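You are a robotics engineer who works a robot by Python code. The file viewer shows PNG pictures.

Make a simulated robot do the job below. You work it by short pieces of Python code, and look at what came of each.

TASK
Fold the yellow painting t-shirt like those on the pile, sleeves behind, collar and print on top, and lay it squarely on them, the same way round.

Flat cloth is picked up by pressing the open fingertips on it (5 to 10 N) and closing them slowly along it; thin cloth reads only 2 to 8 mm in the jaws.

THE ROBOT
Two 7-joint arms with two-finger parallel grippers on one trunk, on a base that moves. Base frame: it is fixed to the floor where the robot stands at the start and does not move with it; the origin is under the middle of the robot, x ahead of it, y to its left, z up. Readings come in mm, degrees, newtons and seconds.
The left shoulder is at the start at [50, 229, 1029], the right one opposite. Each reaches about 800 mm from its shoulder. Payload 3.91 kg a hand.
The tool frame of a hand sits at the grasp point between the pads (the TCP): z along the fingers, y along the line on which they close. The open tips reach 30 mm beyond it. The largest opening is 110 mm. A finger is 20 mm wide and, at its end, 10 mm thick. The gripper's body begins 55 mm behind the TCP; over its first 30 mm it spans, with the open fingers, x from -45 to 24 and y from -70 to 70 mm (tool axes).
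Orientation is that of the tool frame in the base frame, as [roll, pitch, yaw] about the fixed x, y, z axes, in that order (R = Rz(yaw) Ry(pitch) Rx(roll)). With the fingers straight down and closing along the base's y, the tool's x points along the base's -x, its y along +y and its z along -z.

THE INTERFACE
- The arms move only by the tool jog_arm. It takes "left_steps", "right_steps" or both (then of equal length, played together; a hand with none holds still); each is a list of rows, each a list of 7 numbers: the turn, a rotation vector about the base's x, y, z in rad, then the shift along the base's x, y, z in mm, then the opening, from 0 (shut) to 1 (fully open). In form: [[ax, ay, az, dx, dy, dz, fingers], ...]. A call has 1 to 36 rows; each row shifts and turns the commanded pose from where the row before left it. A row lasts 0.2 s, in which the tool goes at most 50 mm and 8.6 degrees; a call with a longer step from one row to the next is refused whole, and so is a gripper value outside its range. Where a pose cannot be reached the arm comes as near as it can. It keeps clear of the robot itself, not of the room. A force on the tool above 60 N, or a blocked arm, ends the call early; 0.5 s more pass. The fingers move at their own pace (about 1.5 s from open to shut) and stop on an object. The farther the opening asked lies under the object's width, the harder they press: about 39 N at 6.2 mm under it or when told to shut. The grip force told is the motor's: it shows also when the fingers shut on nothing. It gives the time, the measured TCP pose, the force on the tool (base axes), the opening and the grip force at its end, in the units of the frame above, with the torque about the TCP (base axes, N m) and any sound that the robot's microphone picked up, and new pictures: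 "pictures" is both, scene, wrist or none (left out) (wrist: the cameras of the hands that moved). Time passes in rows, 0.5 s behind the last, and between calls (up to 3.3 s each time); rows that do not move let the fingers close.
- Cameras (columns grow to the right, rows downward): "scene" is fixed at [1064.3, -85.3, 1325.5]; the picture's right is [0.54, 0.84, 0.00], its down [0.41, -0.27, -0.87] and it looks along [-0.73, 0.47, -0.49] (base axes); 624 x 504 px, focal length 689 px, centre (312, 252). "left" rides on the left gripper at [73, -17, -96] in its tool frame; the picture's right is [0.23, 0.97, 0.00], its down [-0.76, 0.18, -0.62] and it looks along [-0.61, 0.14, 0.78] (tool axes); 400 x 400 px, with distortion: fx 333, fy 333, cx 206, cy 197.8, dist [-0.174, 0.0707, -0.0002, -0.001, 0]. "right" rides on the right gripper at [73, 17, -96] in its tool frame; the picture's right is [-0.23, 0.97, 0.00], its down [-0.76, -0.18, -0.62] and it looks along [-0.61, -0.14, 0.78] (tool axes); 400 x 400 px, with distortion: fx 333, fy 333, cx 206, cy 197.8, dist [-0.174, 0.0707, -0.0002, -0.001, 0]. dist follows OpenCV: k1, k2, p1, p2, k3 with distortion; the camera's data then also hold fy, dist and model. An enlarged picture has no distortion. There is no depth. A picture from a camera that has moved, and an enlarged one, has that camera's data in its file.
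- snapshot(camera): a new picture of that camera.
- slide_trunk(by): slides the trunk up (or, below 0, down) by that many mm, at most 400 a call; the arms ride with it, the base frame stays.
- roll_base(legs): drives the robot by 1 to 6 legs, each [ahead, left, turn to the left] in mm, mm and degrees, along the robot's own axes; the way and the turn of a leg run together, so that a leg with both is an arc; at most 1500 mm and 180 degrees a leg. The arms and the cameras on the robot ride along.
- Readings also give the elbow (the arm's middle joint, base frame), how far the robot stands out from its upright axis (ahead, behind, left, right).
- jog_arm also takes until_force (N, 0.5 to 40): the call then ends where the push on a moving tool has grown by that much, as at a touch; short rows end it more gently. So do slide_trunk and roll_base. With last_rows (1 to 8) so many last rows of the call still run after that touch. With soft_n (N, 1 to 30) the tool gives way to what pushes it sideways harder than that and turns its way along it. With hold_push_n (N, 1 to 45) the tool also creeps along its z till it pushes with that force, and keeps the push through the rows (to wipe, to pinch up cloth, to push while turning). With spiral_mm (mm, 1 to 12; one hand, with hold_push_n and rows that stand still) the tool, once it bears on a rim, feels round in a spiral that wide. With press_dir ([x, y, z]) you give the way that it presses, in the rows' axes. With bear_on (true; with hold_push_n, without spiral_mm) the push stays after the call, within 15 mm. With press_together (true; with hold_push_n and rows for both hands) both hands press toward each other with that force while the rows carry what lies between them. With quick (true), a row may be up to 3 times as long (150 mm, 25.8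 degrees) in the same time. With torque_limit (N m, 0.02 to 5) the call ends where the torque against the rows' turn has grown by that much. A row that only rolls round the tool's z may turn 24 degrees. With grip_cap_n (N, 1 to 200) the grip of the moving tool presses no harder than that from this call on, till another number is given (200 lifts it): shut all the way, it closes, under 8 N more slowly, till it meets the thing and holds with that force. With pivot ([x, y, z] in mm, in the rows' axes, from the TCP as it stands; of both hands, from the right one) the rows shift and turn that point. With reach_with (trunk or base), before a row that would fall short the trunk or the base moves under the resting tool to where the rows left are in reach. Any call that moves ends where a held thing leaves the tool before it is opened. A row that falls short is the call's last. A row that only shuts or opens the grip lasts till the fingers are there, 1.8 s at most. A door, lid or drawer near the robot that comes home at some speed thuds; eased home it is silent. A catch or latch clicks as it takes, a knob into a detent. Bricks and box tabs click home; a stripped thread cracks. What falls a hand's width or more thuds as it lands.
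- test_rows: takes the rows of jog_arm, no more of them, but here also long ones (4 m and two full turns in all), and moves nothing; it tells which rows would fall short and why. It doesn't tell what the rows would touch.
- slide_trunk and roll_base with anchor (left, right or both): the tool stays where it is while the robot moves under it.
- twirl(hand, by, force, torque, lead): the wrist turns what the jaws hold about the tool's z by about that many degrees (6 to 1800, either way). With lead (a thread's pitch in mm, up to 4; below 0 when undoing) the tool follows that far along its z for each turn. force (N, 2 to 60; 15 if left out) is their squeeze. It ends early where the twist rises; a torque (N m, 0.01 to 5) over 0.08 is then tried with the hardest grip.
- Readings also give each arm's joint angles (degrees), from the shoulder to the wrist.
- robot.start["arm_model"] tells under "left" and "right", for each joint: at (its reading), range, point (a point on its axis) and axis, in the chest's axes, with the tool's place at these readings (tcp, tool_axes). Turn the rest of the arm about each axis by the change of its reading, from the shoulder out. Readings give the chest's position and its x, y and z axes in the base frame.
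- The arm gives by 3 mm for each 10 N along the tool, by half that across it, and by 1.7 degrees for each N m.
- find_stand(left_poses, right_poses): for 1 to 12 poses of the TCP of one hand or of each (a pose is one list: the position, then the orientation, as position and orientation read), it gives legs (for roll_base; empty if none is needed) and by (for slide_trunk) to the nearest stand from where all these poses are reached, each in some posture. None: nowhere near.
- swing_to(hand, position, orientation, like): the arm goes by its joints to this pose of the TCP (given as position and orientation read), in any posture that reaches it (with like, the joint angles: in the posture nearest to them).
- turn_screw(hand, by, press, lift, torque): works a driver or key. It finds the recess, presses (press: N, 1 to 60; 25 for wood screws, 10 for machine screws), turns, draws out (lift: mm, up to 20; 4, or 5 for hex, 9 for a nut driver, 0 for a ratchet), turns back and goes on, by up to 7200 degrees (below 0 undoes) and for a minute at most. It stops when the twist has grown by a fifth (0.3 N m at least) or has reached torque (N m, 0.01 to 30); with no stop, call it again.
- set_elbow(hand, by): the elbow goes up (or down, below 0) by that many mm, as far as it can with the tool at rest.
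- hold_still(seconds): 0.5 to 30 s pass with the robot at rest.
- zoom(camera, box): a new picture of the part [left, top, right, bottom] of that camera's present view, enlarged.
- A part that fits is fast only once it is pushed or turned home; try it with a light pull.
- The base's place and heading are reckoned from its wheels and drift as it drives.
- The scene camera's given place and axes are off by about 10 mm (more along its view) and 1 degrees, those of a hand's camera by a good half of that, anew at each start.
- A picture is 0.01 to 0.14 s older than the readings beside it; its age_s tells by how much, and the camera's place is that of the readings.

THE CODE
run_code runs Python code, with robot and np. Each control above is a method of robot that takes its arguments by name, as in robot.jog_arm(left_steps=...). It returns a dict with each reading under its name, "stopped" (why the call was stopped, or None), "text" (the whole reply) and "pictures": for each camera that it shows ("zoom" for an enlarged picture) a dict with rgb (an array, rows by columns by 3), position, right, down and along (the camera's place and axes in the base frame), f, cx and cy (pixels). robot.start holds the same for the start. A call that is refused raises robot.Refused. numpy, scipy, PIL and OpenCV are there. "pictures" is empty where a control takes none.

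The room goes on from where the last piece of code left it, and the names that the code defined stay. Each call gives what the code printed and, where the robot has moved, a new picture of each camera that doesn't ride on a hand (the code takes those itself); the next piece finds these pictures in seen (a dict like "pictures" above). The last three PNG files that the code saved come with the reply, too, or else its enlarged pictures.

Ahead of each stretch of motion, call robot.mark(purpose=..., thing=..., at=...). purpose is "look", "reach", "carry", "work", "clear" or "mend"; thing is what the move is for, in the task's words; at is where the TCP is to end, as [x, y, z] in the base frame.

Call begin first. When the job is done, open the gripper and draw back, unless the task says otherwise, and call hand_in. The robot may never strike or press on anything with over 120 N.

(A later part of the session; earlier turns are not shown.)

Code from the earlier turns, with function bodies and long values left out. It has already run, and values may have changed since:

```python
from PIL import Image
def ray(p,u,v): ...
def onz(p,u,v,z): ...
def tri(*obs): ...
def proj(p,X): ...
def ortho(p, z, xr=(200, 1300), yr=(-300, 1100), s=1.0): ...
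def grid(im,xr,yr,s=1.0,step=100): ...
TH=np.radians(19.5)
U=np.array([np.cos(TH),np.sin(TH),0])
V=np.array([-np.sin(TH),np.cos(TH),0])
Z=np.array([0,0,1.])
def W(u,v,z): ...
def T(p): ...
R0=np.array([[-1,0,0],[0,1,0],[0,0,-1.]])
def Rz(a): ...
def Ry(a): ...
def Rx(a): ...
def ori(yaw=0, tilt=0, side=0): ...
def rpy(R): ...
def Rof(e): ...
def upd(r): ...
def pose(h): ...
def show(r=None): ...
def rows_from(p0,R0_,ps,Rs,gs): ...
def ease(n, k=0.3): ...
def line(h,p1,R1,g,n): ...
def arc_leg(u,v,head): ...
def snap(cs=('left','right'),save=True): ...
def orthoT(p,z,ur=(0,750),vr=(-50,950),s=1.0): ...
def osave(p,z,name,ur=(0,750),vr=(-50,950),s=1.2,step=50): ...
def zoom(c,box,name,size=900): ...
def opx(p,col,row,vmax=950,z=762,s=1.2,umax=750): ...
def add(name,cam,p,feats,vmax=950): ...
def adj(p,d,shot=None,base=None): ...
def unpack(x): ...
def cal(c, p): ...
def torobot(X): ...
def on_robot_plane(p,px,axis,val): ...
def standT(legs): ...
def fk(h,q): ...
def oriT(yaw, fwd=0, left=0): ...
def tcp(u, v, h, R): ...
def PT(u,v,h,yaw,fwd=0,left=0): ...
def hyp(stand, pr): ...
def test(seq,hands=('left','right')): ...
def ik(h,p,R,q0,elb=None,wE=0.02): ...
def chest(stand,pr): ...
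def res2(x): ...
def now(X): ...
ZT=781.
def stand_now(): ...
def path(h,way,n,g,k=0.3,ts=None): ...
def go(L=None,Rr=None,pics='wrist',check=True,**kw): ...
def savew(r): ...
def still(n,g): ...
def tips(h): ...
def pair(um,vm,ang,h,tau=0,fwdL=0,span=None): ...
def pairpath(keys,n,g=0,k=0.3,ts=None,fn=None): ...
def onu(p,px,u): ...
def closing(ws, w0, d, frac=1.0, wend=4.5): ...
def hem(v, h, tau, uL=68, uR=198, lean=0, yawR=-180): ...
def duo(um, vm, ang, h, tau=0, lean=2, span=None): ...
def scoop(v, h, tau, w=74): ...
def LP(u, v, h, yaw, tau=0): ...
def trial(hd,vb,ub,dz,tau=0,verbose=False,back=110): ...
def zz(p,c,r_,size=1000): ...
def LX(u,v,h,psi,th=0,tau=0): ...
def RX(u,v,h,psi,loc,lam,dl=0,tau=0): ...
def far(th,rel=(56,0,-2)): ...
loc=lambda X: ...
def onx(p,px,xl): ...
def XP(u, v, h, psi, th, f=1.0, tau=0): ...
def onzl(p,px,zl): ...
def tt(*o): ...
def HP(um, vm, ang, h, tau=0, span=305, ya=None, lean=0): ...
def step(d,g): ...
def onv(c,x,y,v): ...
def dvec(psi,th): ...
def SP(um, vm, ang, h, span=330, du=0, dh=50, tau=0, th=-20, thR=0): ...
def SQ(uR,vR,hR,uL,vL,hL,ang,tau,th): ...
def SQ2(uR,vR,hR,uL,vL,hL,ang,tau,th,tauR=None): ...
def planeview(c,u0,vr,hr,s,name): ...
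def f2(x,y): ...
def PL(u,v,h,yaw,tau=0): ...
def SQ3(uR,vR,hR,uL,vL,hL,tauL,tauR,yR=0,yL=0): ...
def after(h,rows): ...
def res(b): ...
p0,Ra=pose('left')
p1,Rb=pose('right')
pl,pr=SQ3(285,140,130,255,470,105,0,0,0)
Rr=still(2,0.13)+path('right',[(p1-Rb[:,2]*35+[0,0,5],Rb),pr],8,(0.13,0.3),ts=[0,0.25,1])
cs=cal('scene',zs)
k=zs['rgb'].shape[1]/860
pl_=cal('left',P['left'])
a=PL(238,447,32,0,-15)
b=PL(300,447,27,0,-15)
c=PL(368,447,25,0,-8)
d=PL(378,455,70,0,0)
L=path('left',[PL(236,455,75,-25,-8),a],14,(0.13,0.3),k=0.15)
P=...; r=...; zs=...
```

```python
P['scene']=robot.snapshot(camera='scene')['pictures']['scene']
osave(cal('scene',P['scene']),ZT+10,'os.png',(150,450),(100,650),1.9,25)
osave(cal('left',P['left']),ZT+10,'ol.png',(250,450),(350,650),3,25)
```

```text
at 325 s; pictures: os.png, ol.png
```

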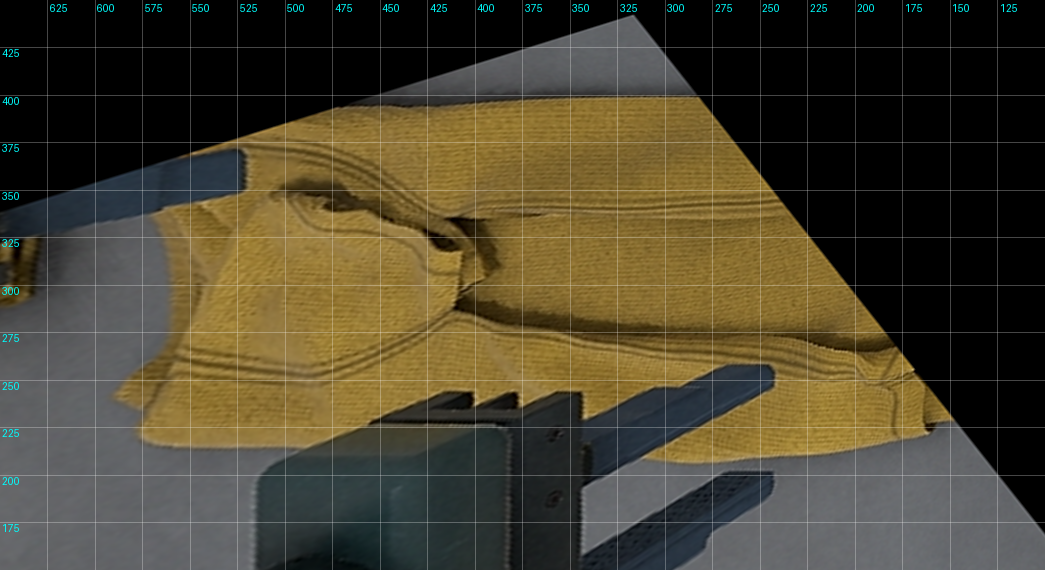

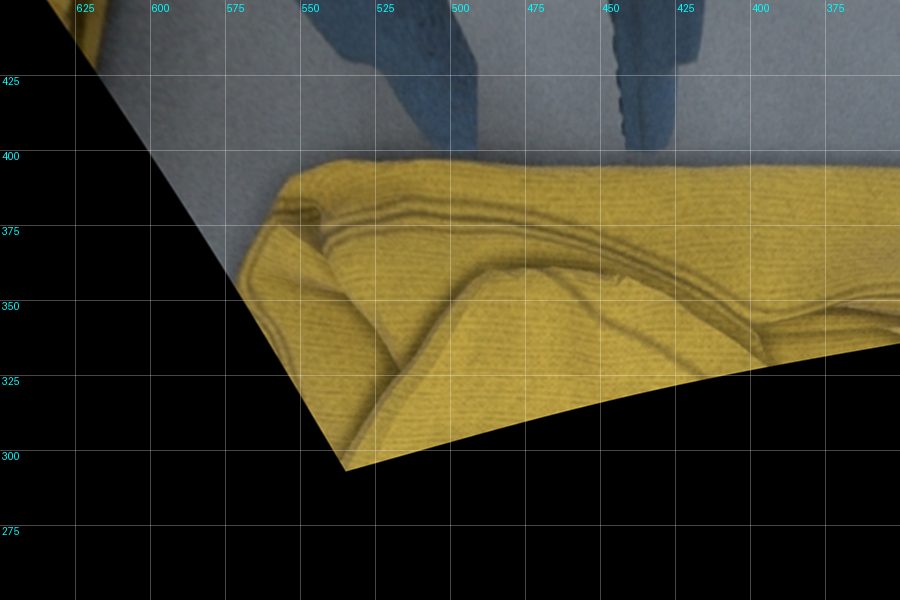

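```python
def DU(v,h,tau,fw=0,uL=232,uR=378,dvR=-8,dhR=0):
    # left near (yaw 0), right far (yaw -180); tau>0: fingers point to +v; fw>0: fingers point away from me
    B=Rz(np.degrees(TH))@Rx(tau)@Ry(-fw)
    RL=B@R0;RR=B@Rz(-180)@R0
    return [(tcp(uL,v,h,RL),RL),(tcp(uR,v+dvR,h+dhR,RR),RR)]
for p,R in DU(300,50,20,10): print(T(p),[round(float(R[:,2]@x),2) for x in (U,V,Z)])
import itertools
def ok(t): return 'every row' in t
for ub,hd in itertools.product((-190,-230),(15,22,30)):
    out=[]
    for vb in (290,330,370,410):
        s=(ub,vb,hd,0)
        t=test([(s,*DU(450,150,0)),(s,*DU(560,100,0)),(s,*DU(555,0,0))]);out.append((vb,'ok' if ok(t) else t[:5]))
    out2=[]
    for vb in (290,250,210,170):
        s=(ub,vb,hd,0)
        t=test([(s,*DU(350,150,0)),(s,*DU(300,90,20)),(s,*DU(172,25,22)),(s,*DU(135,25,15))]);out2.append((vb,'ok' if ok(t) else t[:5]))
    print(ub,hd,out,out2)
```

```text
[226.8 289.9 858.8] [0.17, 0.34, -0.93]
[372.8 281.9 858.8] [0.17, 0.34, -0.93]
-190 15 [(290, 'right'), (330, 'right'), (370, 'ok'), (410, 'ok')] [(290, 'left '), (250, 'left '), (210, 'left '), (170, 'ok')]
-190 22 [(290, 'right'), (330, 'ok'), (370, 'ok'), (410, 'ok')] [(290, 'left '), (250, 'left '), (210, 'left '), (170, 'left ')]
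-190 30 [(290, 'ok'), (330, 'ok'), (370, 'ok'), (410, 'ok')] [(290, 'left '), (250, 'left '), (210, 'left '), (170, 'left ')]
-230 15 [(290, 'right'), (330, 'right'), (370, 'right'), (410, 'right')] [(290, 'left '), (250, 'left '), (210, 'left '), (170, 'left ')]
-230 22 [(290, 'right'), (330, 'right'), (370, 'right'), (410, 'ok')] [(290, 'left '), (250, 'left '), (210, 'left '), (170, 'left ')]
-230 30 [(290, 'right'), (330, 'ok'), (370, 'ok'), (410, 'ok')] [(290, 'left '), (250, 'left '), (210, 'left '), (170, 'left ')]
at 325 s; pictures: scene
```

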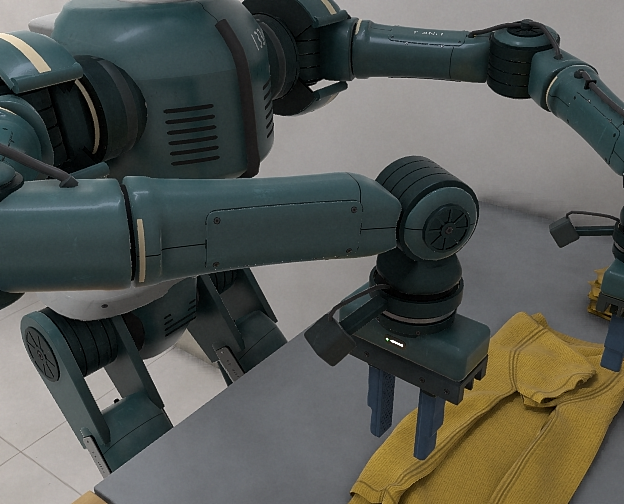

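```python
for hd,v1 in ((12,390),(15,370),(18,350)):
  s=(-190,v1,hd,0)
  print(hd,v1,test([(s,*DU(450,150,0)),(s,*DU(560,100,0)),(s,*DU(555,0,0)),(s,*DU(550,0,0)),(s,*DU(500,70,12)),(s,*DU(430,90,22))])[:200])
  for fw in (0,12,20):
    out2=[]
    for vb in (270,240,210,180):
        s=(-190,vb,hd,0)
        t=test([(s,*DU(350,150,0)),(s,*DU(300,90,22,fw)),(s,*DU(172,25,22,fw)),(s,*DU(130,25,8,fw))]);out2.append((vb,'ok' if ok(t) else t[:5]+t[t.find('row'):][:8]))
    print('  ',fw,out2)
```

```text
12 390 every row is in reach
   0 [(270, 'left row 3, 4'), (240, 'left row 3, 4'), (210, 'left row 3 (r'), (180, 'ok')]
   12 [(270, 'left row 3, 4'), (240, 'left row 3, 4'), (210, 'ok'), (180, 'ok')]
   20 [(270, 'left row 3, 4'), (240, 'left row 3 (r'), (210, 'ok'), (180, 'ok')]
15 370 every row is in reach
   0 [(270, 'left row 3, 4'), (240, 'left row 3, 4'), (210, 'left row 3, 4'), (180, 'ok')]
   12 [(270, 'left row 3, 4'), (240, 'left row 3, 4'), (210, 'left row 3 (r'), (180, 'ok')]
   20 [(270, 'left row 3, 4'), (240, 'left row 3, 4'), (210, 'ok'), (180, 'ok')]
18 350 every row is in reach
   0 [(270, 'left row 3, 4'), (240, 'left row 3, 4'), (210, 'left row 3, 4'), (180, 'left row 3, 4')]
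   12 [(270, 'left row 3, 4'), (240, 'left row 3, 4'), (210, 'left row 3, 4'), (180, 'ok')]
   20 [(270, 'left row 3, 4'), (240, 'left row 3, 4'), (210, 'left row 3, 4'), (180, 'ok')]
at 325 s; pictures: scene
```

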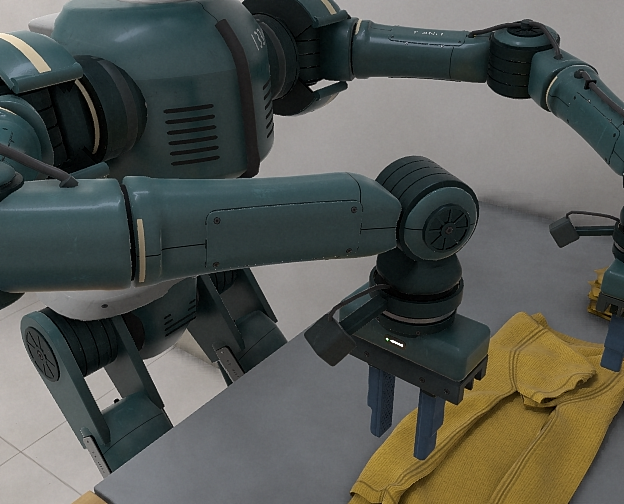

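```python
S1=(-190,375,14,0)
tg=DU(562,115,0);pl,pr=[hyp(S1,q) for q in tg];print(T(pl[0]),T(pr[0]))
robot.mark(purpose='reach',thing='shoulders of the yellow painting t-shirt',at=[float(x) for x in tg[0][0]])
L=path('left',[pl],8,(0.3,0.33))+still(4,0.33);Rr=path('right',[pr],12,(0.3,0.33),k=0.15)
r=go(L,Rr,pics=None)
if r is not None:
    r=upd(robot.roll_base(legs=[arc_leg(S1[0],S1[1],19.5+S1[2])]));show(r);print(stand_now())
    P=snap(('left','right'))
```

```text
[263.  381.4 926. ] [403.5 340.8 926. ]
stopped: None t 328.1
left T [263.  381.1 925.3] rpy [ 180.     0.2 -173.3] F [0.2, 0.0, -0.2] w 35.0 g 0.1 elbowT [ 137.4  651.7 1152.9] q [96.8, 26.3, -100.0, 97.3, 95.1, -82.3, 56.2]
right T [402.8 341.9 925.6] rpy [-179.8    0.1    6.5] F [-0.2, 0.3, 0.3] w 35.3 g 0.1 elbowT [ 158.7  166.7 1124.1] q [90.7, -13.6, -96.1, 24.7, -83.8, 87.9, 52.2]
base [239.5, 215.8, 20.5] [-190.2  294.2    0. ] chest [237.9, 217.8, 1122.4] out [690.0, 300.0, 410.0, 300.0]
["left joints allow a turn about the tool's z of: [220.0, -130.0]", "right joints allow a turn about the tool's z of: [120.0, -220.0]"]
stopped: None t 329.8
left T [230.8 564.8 925.9] rpy [ 180.     0.2 -159.9] F [0.3, 0.3, -0.2] w 35.0 g 0.1 elbowT [  46.5  799.3 1152.9] q [96.9, 26.4, -99.9, 97.4, 95.1, -82.4, 56.3]
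right T [377.1 558.8 925.6] rpy [-179.8   -0.1   19.7] F [-0.4, -0.2, 0.3] w 35.3 g 0.1 elbowT [ 179.7  331.  1123.8] q [90.7, -13.4, -96.2, 25.1, -83.8, 87.7, 52.5]
base [212.6, 295.4, 33.7] [-189.   378.2    0. ] chest [211.0, 294.6, 1122.3] out [690.0, 300.0, 410.0, 300.0]
(np.float64(-189.00113738927072), np.float64(378.181821437205), 14.200000000000003, 93.09999999999991)
at 330 s; pictures: scene, left.png, right.png
```

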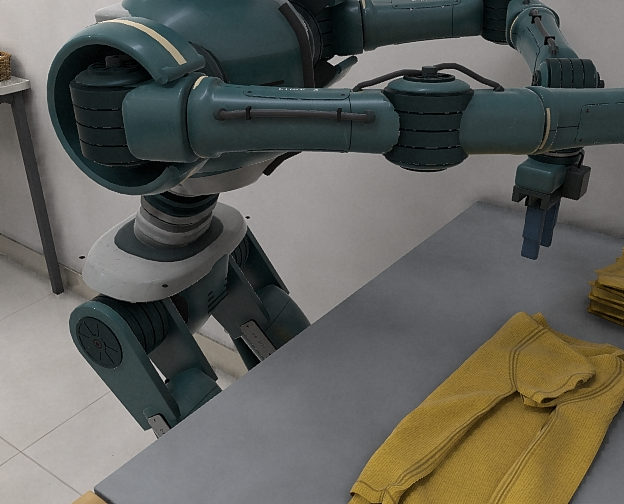

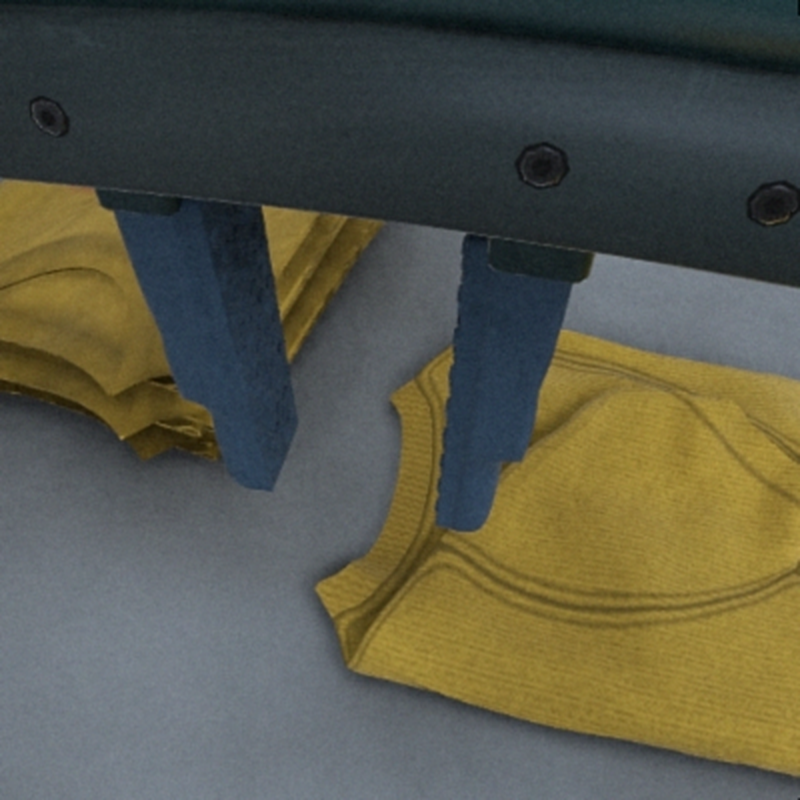

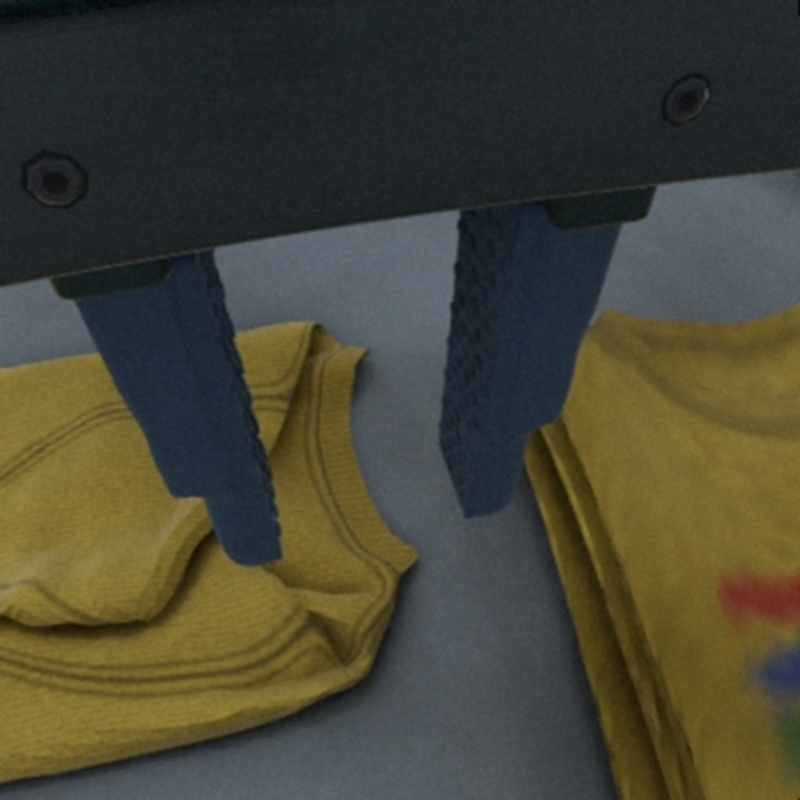

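```python
P['scene']=robot.snapshot(camera='scene')['pictures']['scene']
pl_=cal('left',P['left']);pr_=cal('right',P['right'])
print('near tip',tt((pl_,*f2(316,588)),(pr_,*f2(368,349))))
print('far tip',tt((pl_,*f2(391,395)),(pr_,*f2(417,558))))
print('near corner',tt((pl_,*f2(352,667)),(pr_,*f2(315,323))))
zs=zoom('scene',[480,270,624,414],'zs.png',860)
osave(pl_,ZT+8,'ol.png',(180,430),(430,680),3.5,25)
osave(pr_,ZT+8,'or.png',(180,430),(430,680),3.5,25)
```

```text
near tip (array([242. , 588.9,  10.4]), [0.5, 0.5])
far tip (array([343.6, 584.6,   3.3]), [1.0, 1.0])
near corner (array([217.4, 568.5,   8.1]), [0.3, 0.3])
at 330 s; pictures: zs.png, ol.png, or.png
```

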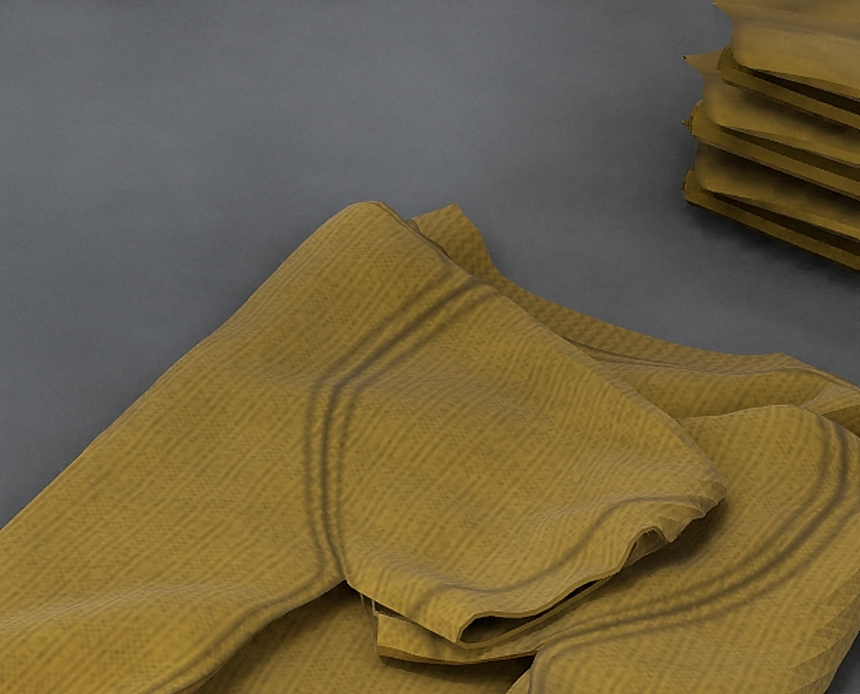

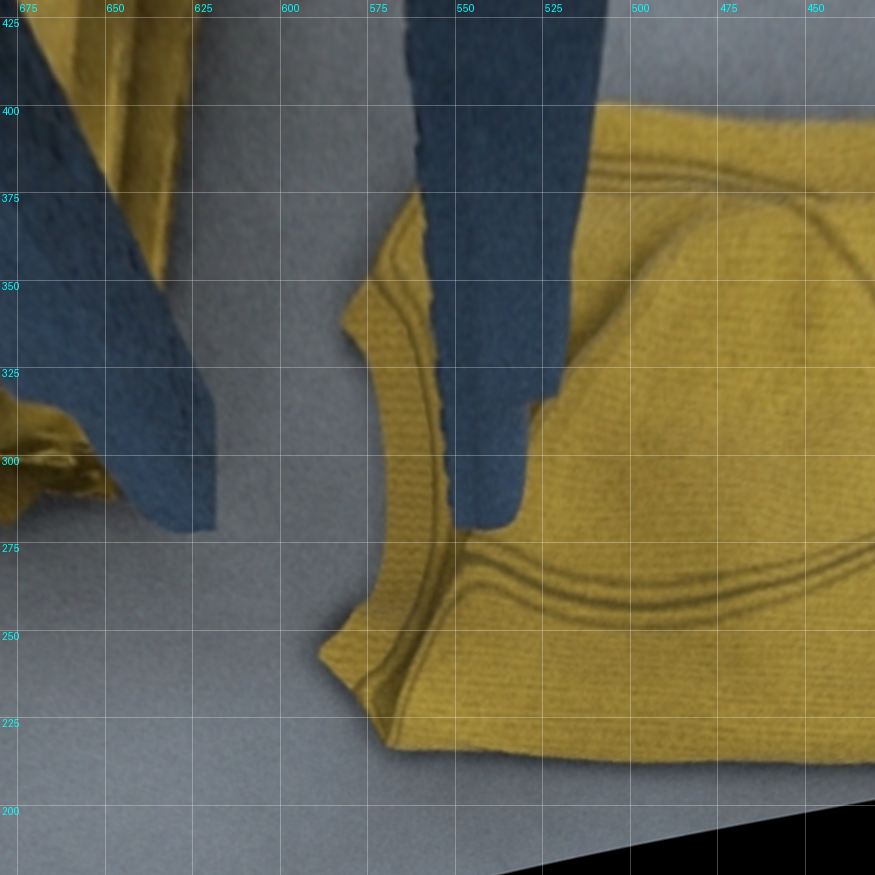

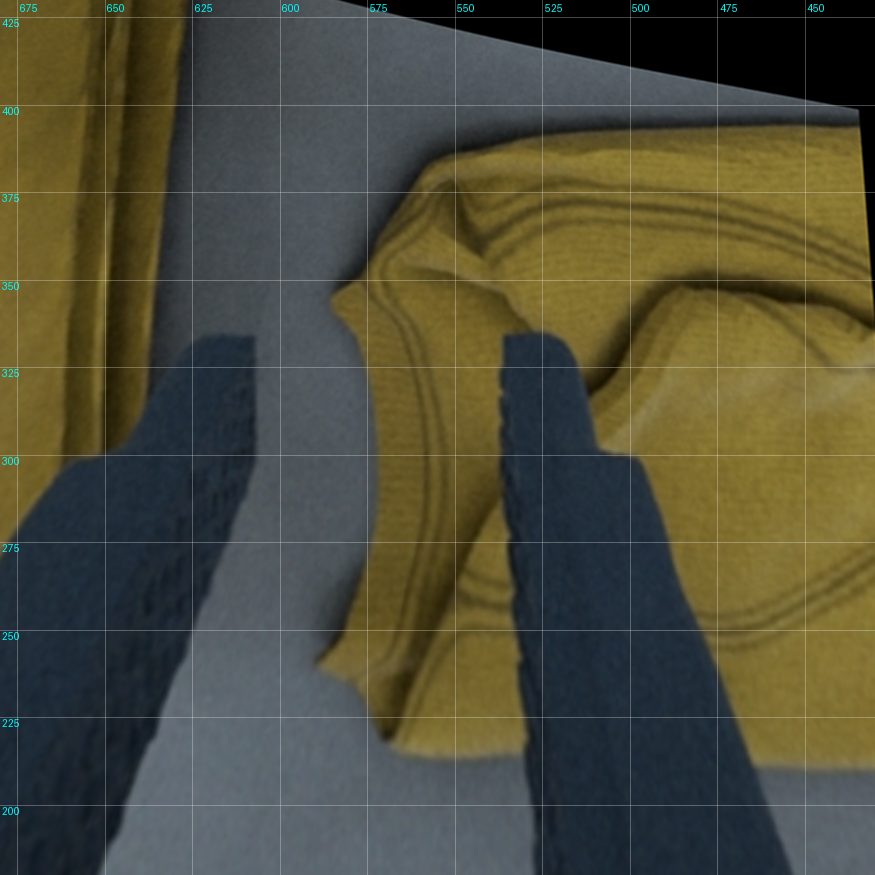

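```python
pl,pr=DU(570,24,-5,0,228,374,-17)
robot.mark(purpose='reach',thing='shoulders of the yellow painting t-shirt',at=[float(x) for x in pl[0]])
r=go(path('left',[pl],5,(0.33,44/110)),path('right',[pr],5,(0.33,47/110)),pics='wrist')
P=snap(('left','right'))
```

```text
NOT RUN: right hand would fall short: row 4 (row 4: the arm is stretched; short by 22.0 mm and 1.0 degrees; the last pose is in reach with the trunk moved by -50.0 mm; with reach_with the robot looks for a place from which the rows are in reach)
at 330 s; pictures: scene, left.png, right.png
```

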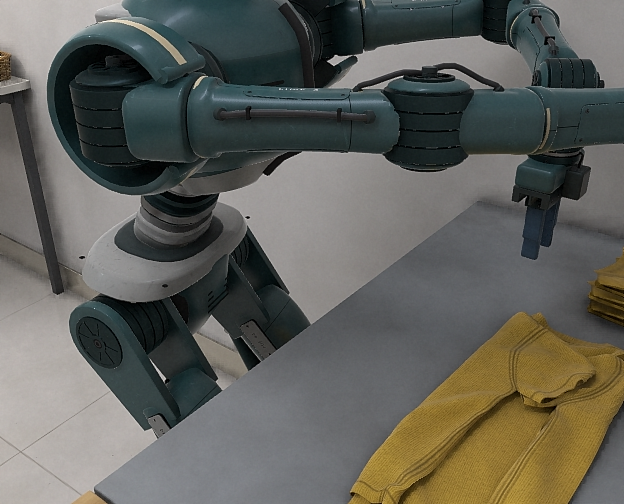

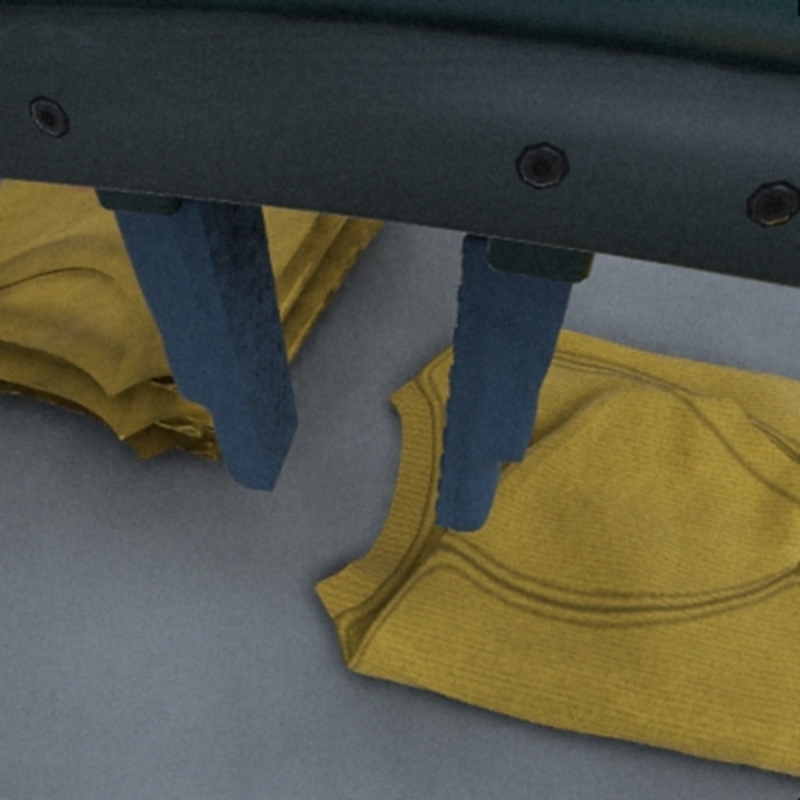

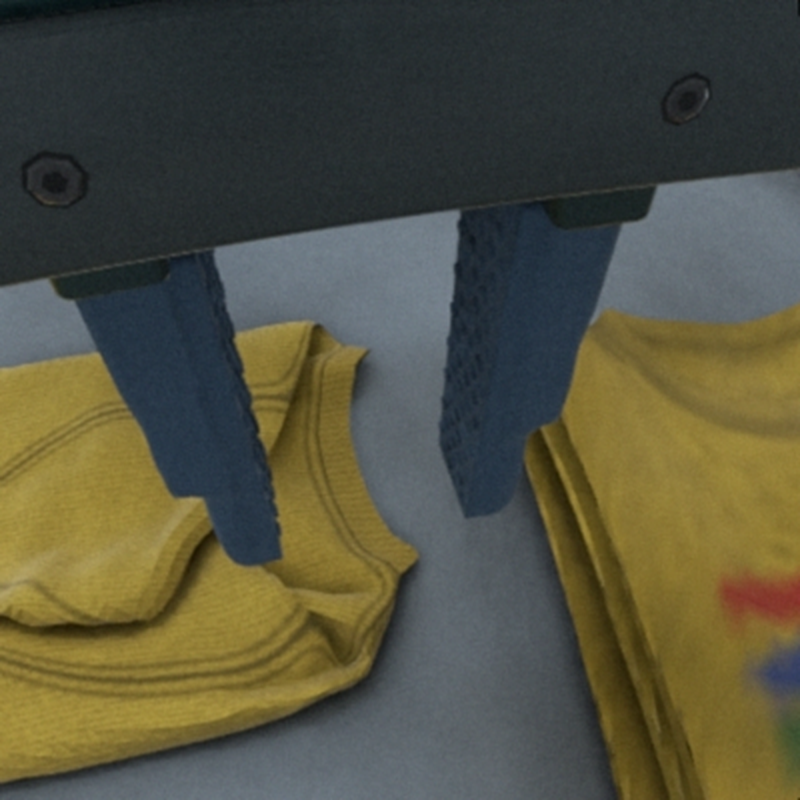

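```python
for fw in (4,6,8,10):
    a=DU(570,24,-5,fw,228,374,-17);b=DU(572,-3,-5,fw,228,374,-17)
    t=robot.test_rows(left_steps=path('left',[a[0],b[0]],8,0.4),right_steps=path('right',[a[1],b[1]],8,0.4))['text'];print(fw,t[:200])
```

```text
4 every row is in reach
6 every row is in reach
8 every row is in reach
10 every row is in reach
at 330 s; pictures: scene
```

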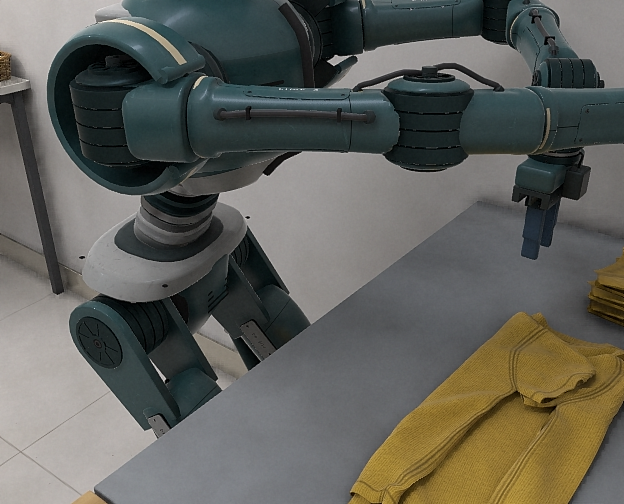

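```python
pl,pr=DU(570,24,-5,5,228,374,-17)
robot.mark(purpose='reach',thing='shoulders of the yellow painting t-shirt',at=[float(x) for x in pl[0]])
r=go(path('left',[pl],5,(0.33,44/110)),path('right',[pr],5,(0.33,47/110)),pics='wrist')
P=snap(('left','right'))
```

```text
stopped: None t 331.6
left T [225.1 573.1 834.5] rpy [-175.     5.2 -160. ] F [0.2, 0.3, -0.1] w 43.8 g 0.0 elbowT [  32.3  819.2 1105. ] q [87.8, 30.8, -105.1, 100.7, 83.3, -67.4, 57.2]
right T [371.4 556.  834.8] rpy [175.1  -4.8  20. ] F [0.0, -0.2, 0.6] w 47.6 g 0.0 elbowT [ 168.9  342.1 1078. ] q [82.4, -16.0, -102.8, 24.1, -90.1, 80.2, 55.8]
base [212.5, 295.7, 33.7] [-189.   378.5    0. ] chest [211.0, 294.6, 1121.3] out [680.0, 300.0, 440.0, 300.0]
["left joints allow a turn about the tool's z of: [230.0, -110.0]", "right joints allow a turn about the tool's z of: [110.0, -220.0]"]
at 332 s; pictures: scene, left.png, right.png
```

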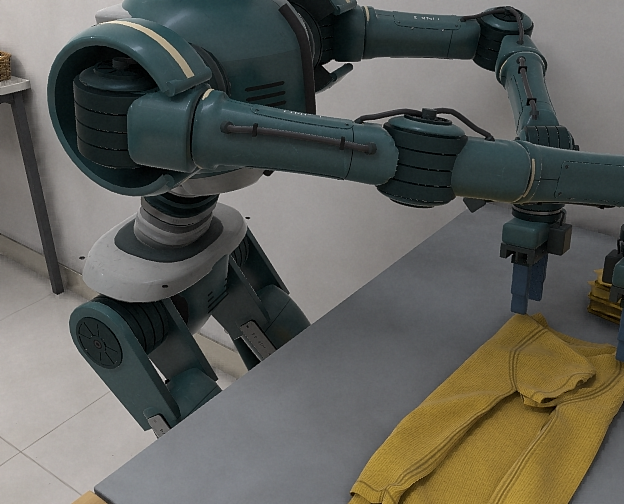

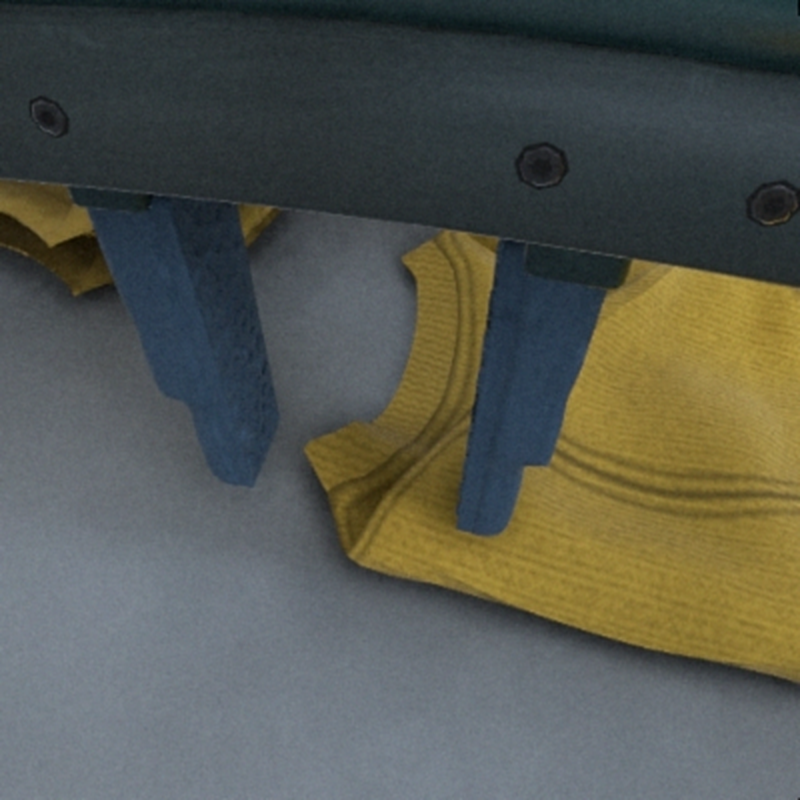

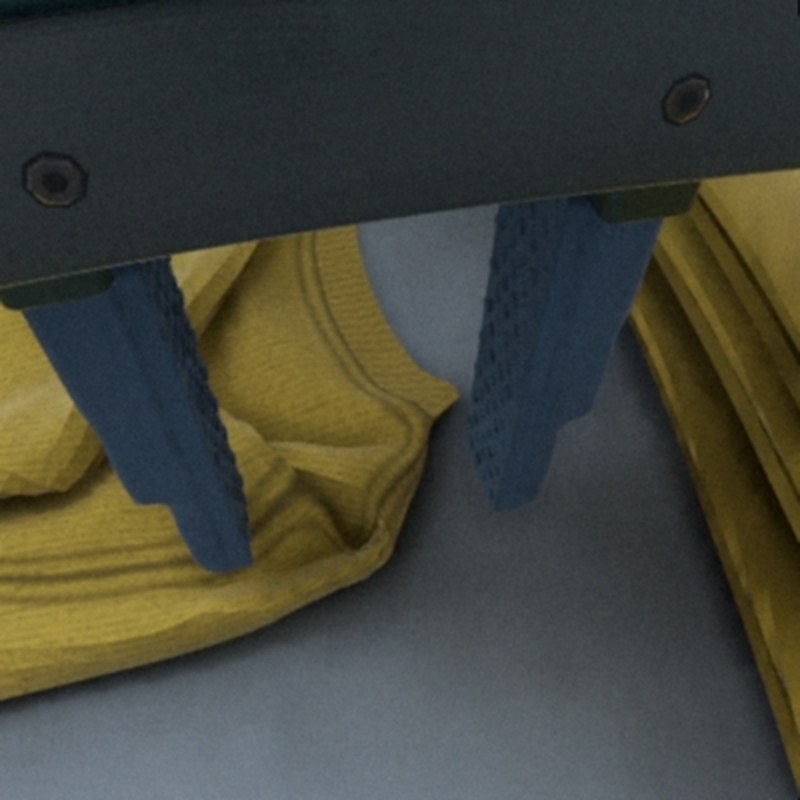

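```python
robot.mark(purpose='reach',thing='shoulders of the yellow painting t-shirt',at=[float(x) for x in DU(551,3,-5,5,228,374,-17)[0][0]])
wl=[39,34,29,24,19,15,11,7,3,0,0,0];wr=[42,36,31,26,21,16,12,8,3,0,0,0]
L=[step(-8*Z,44/110),step(-7*Z,44/110),step(-3*Z,44/110)]+still(3,44/110)+closing(wl,44,-V,0.9,wend=4.5)
Rr=[step(-8*Z+V,47/110),step(-7*Z+V,47/110),step(-3*Z,47/110)]+still(3,47/110)+closing(wr,47,-V,0.9,wend=4.5)
r=go(L,Rr,pics='wrist',hold_push_n=7,press_dir=[0,0,-1],grip_cap_n=30)
P=snap(('left','right'));print(tips('left'),tips('right'))
```

```text
stopped: None t 335.4
left T [226.1 555.  812.2] rpy [-174.8    5.3 -160.2] F [0.0, 0.7, 7.8] w 3.1 g 39.0 elbowT [  41.3  805.5 1089. ] q [84.6, 27.6, -105.3, 98.5, 80.5, -66.0, 59.0]
right T [371.5 539.4 814.7] rpy [174.9  -5.2  20.2] F [-0.2, 1.7, 7.3] w 3.1 g 39.1 elbowT [ 182.1  319.4 1071. ] q [81.3, -11.3, -103.9, 31.6, -91.3, 77.9, 58.8]
base [212.5, 295.7, 33.7] [-189.   378.5    0. ] chest [210.3, 294.3, 1121.2] out [670.0, 300.0, 420.0, 300.0]
["left joints allow a turn about the tool's z of: [230.0, -110.0]", "right joints allow a turn about the tool's z of: [110.0, -230.0]"]
[228.9 552.2   1.5] [374.2 536.8   3.9]
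at 335 s; pictures: scene, left.png, right.png
```

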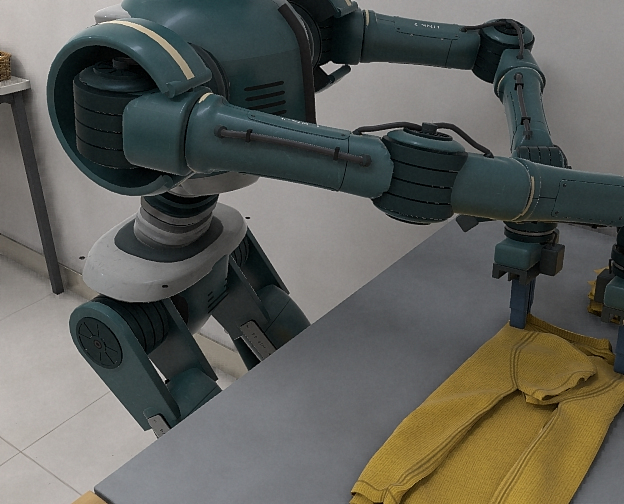

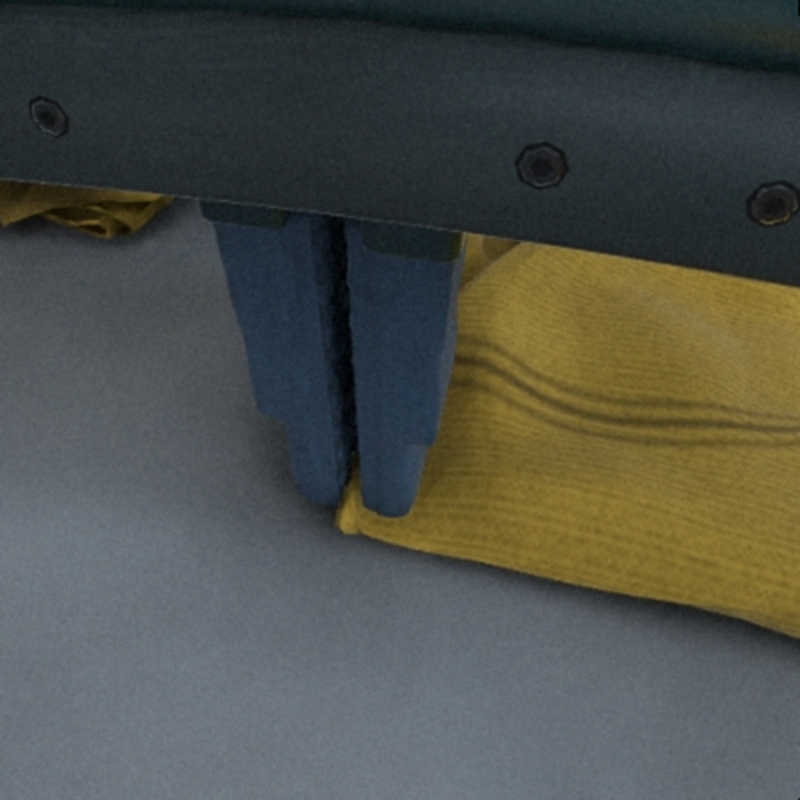

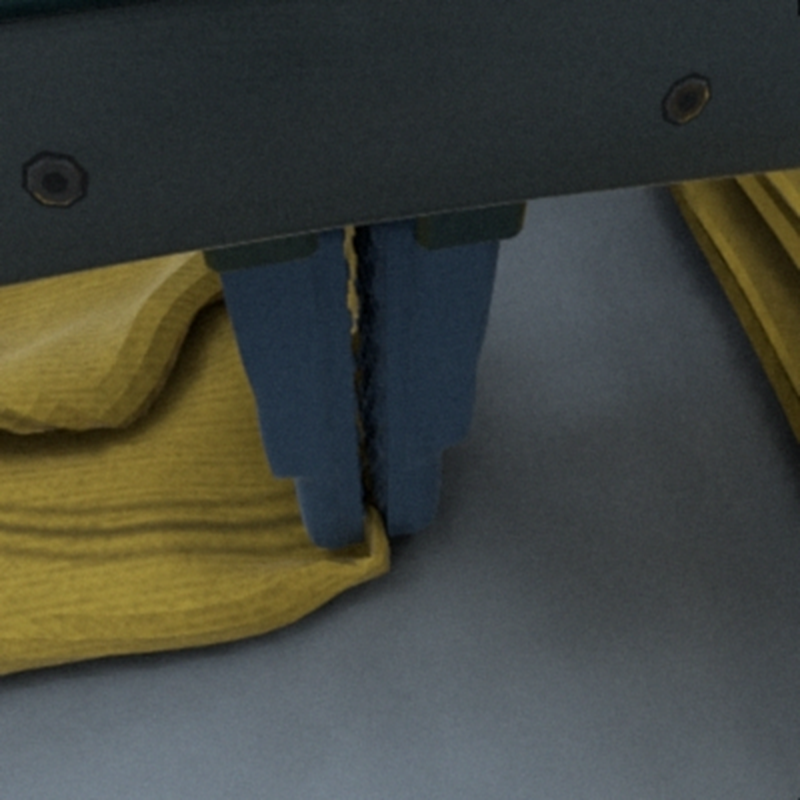

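```python
keys=[(552,2,-5,5,229,374,-15.4,2),(540,42,2,5,228,375,-13,-4),(505,78,14,5,228,376,-7,-11),(460,92,24,5,228,376,0,-12)]
L,Rr=pairpath(keys,9,0,fn=DU)
robot.mark(purpose='work',thing='half fold of the yellow painting t-shirt',at=[float(x) for x in DU(*keys[-1])[0][0]])
r=go(L,Rr,pics='wrist')
if r is not None: P=snap(('left','right','scene'))
```

```text
left max step [22.1  4.9] start off [-0.4  0.2 -0.6]
right max step [18.3  4.9] start off [ 0.   0.3 -0.1]
stopped: None t 337.6
left T [225.  447.8 896.7] rpy [ 155.9    4.3 -162. ] F [0.4, 0.3, -0.1] w 3.1 g 39.1 elbowT [ 108.3  641.4 1149.9] q [96.0, -5.4, -106.2, 84.5, 86.8, -95.8, 73.8]
right T [373.1 447.3 885.3] rpy [-156.    -4.1   17.6] F [0.2, 1.0, 0.2] w 2.8 g 38.5 elbowT [ 218.1  106.3 1094.2] q [84.2, 29.6, -92.9, 80.6, -87.7, 59.8, 64.8]
base [212.5, 295.7, 33.7] [-189.   378.5    0. ] chest [211.1, 294.8, 1123.2] out [640.0, 300.0, 300.0, 430.0]
["left joints allow a turn about the tool's z of: [240.0, -100.0]", "right joints allow a turn about the tool's z of: [110.0, -230.0]"]
at 338 s; pictures: scene, left.png, right.png, scene.png
```

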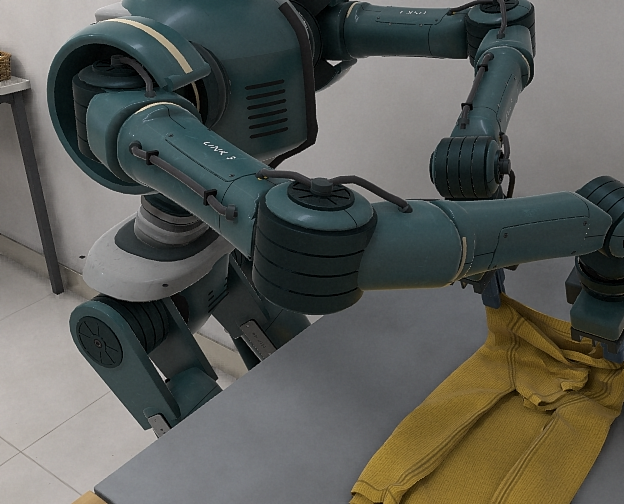

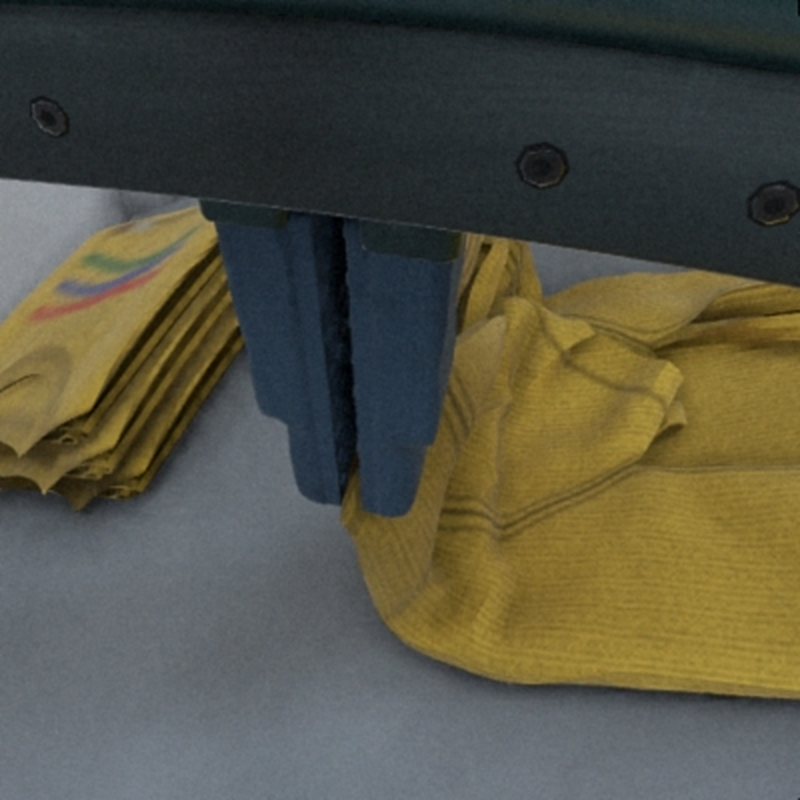

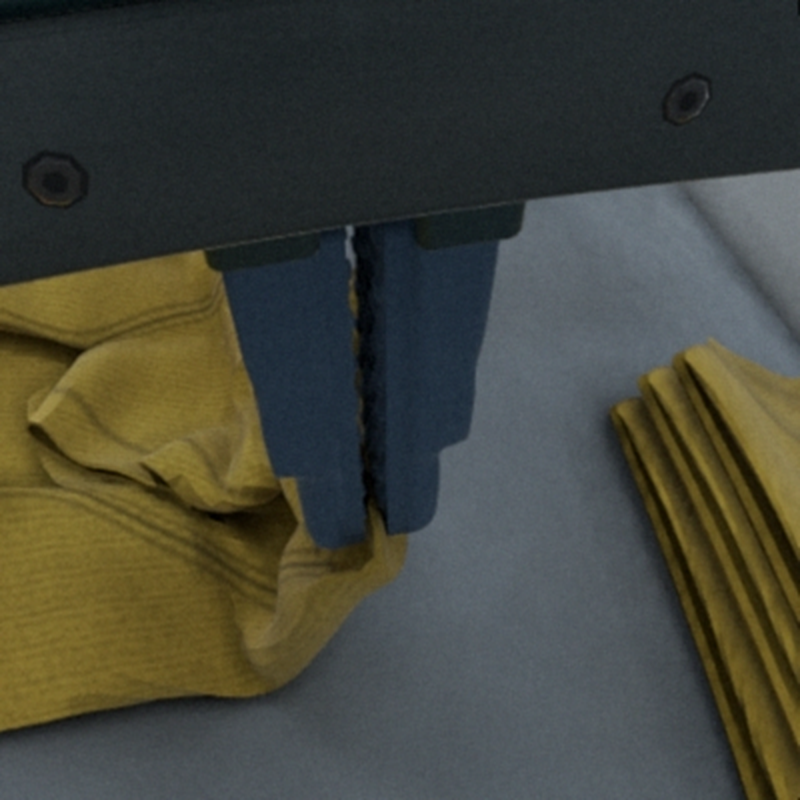

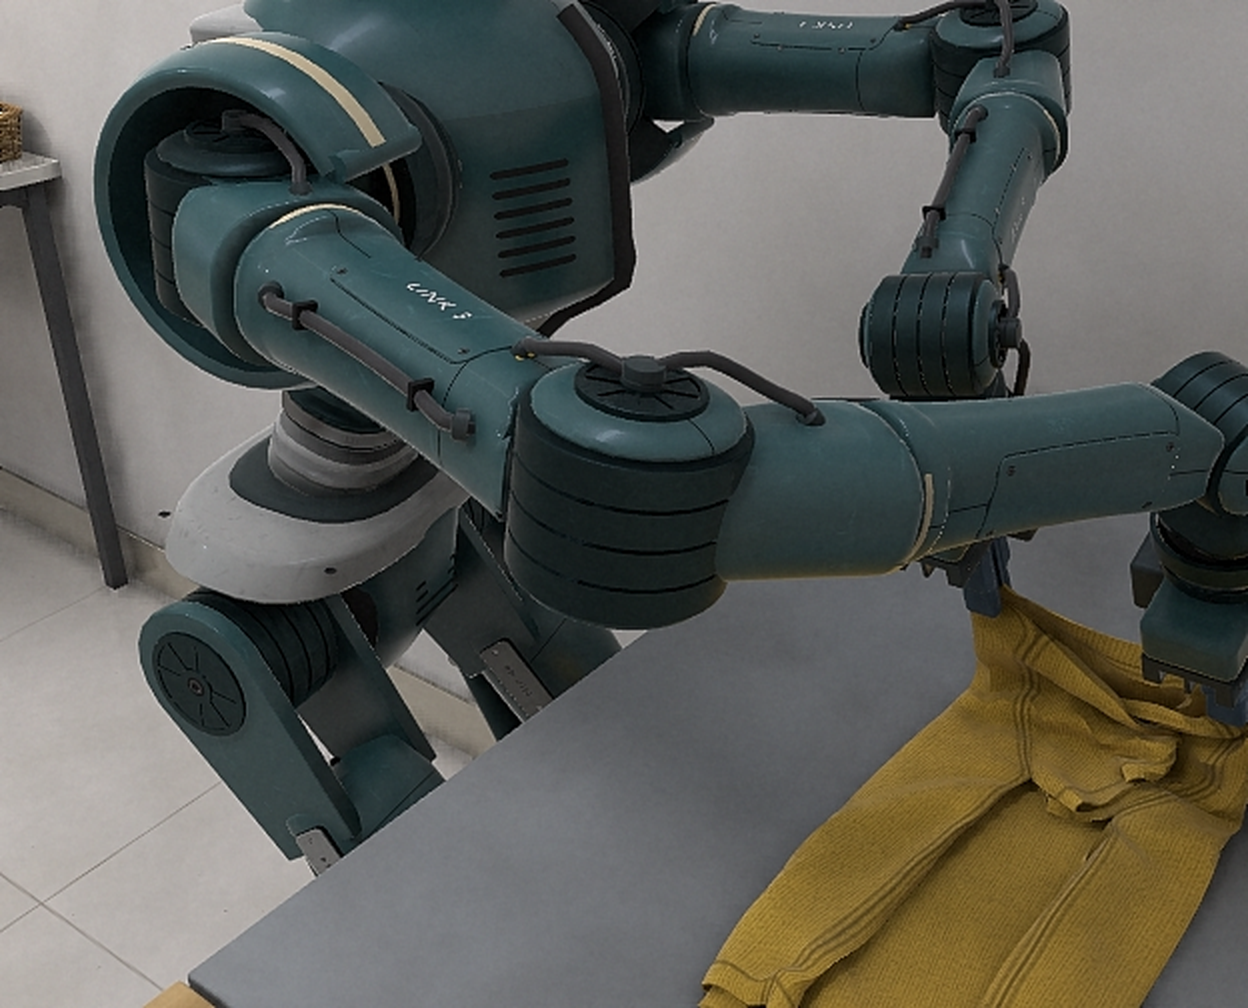

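```python
st=stand_now()
robot.mark(purpose='work',thing='half fold of the yellow painting t-shirt',at=[float(x) for x in DU(275,92,24,5,228,376,0,-12)[0][0]])
r=upd(robot.roll_base(legs=[arc_leg(st[0],st[1]-185,19.5+st[2])]));show(r);print(stand_now(),tips('left'),tips('right'))
P=snap(('left','right','scene'))
```

```text
stopped: stopped in leg 1: the robot was blocked (the scanner: something stands in the base's way); the commanded pose is now the measured one t 343.4
left T [225.1 334.6 896.6] rpy [ 156.     4.3 -162.1] F [0.3, 0.3, 0.0] w 3.1 g 39.1 elbowT [ 108.9  529.  1149.9] q [96.0, -5.3, -106.2, 84.6, 86.7, -95.7, 73.8]
right T [373.7 333.8 885.2] rpy [-156.    -4.1   17.6] F [-0.3, 0.4, 0.3] w 2.8 g 39.6 elbowT [ 218.6   -6.2 1094.1] q [84.2, 29.6, -93.0, 80.5, -87.8, 59.9, 64.8]
base [253.6, 190.4, 34.1] [-185.4  265.5    0. ] chest [249.0, 188.0, 1123.1] out [640.0, 300.0, 300.0, 430.0]
(np.float64(-185.40255647403734), np.float64(265.51838364394166), 14.600000000000001, 93.89999999999986) [227.5 346.7  88.3] [376.  345.9  76.9]
at 344 s; pictures: scene, left.png, right.png, scene.png
```

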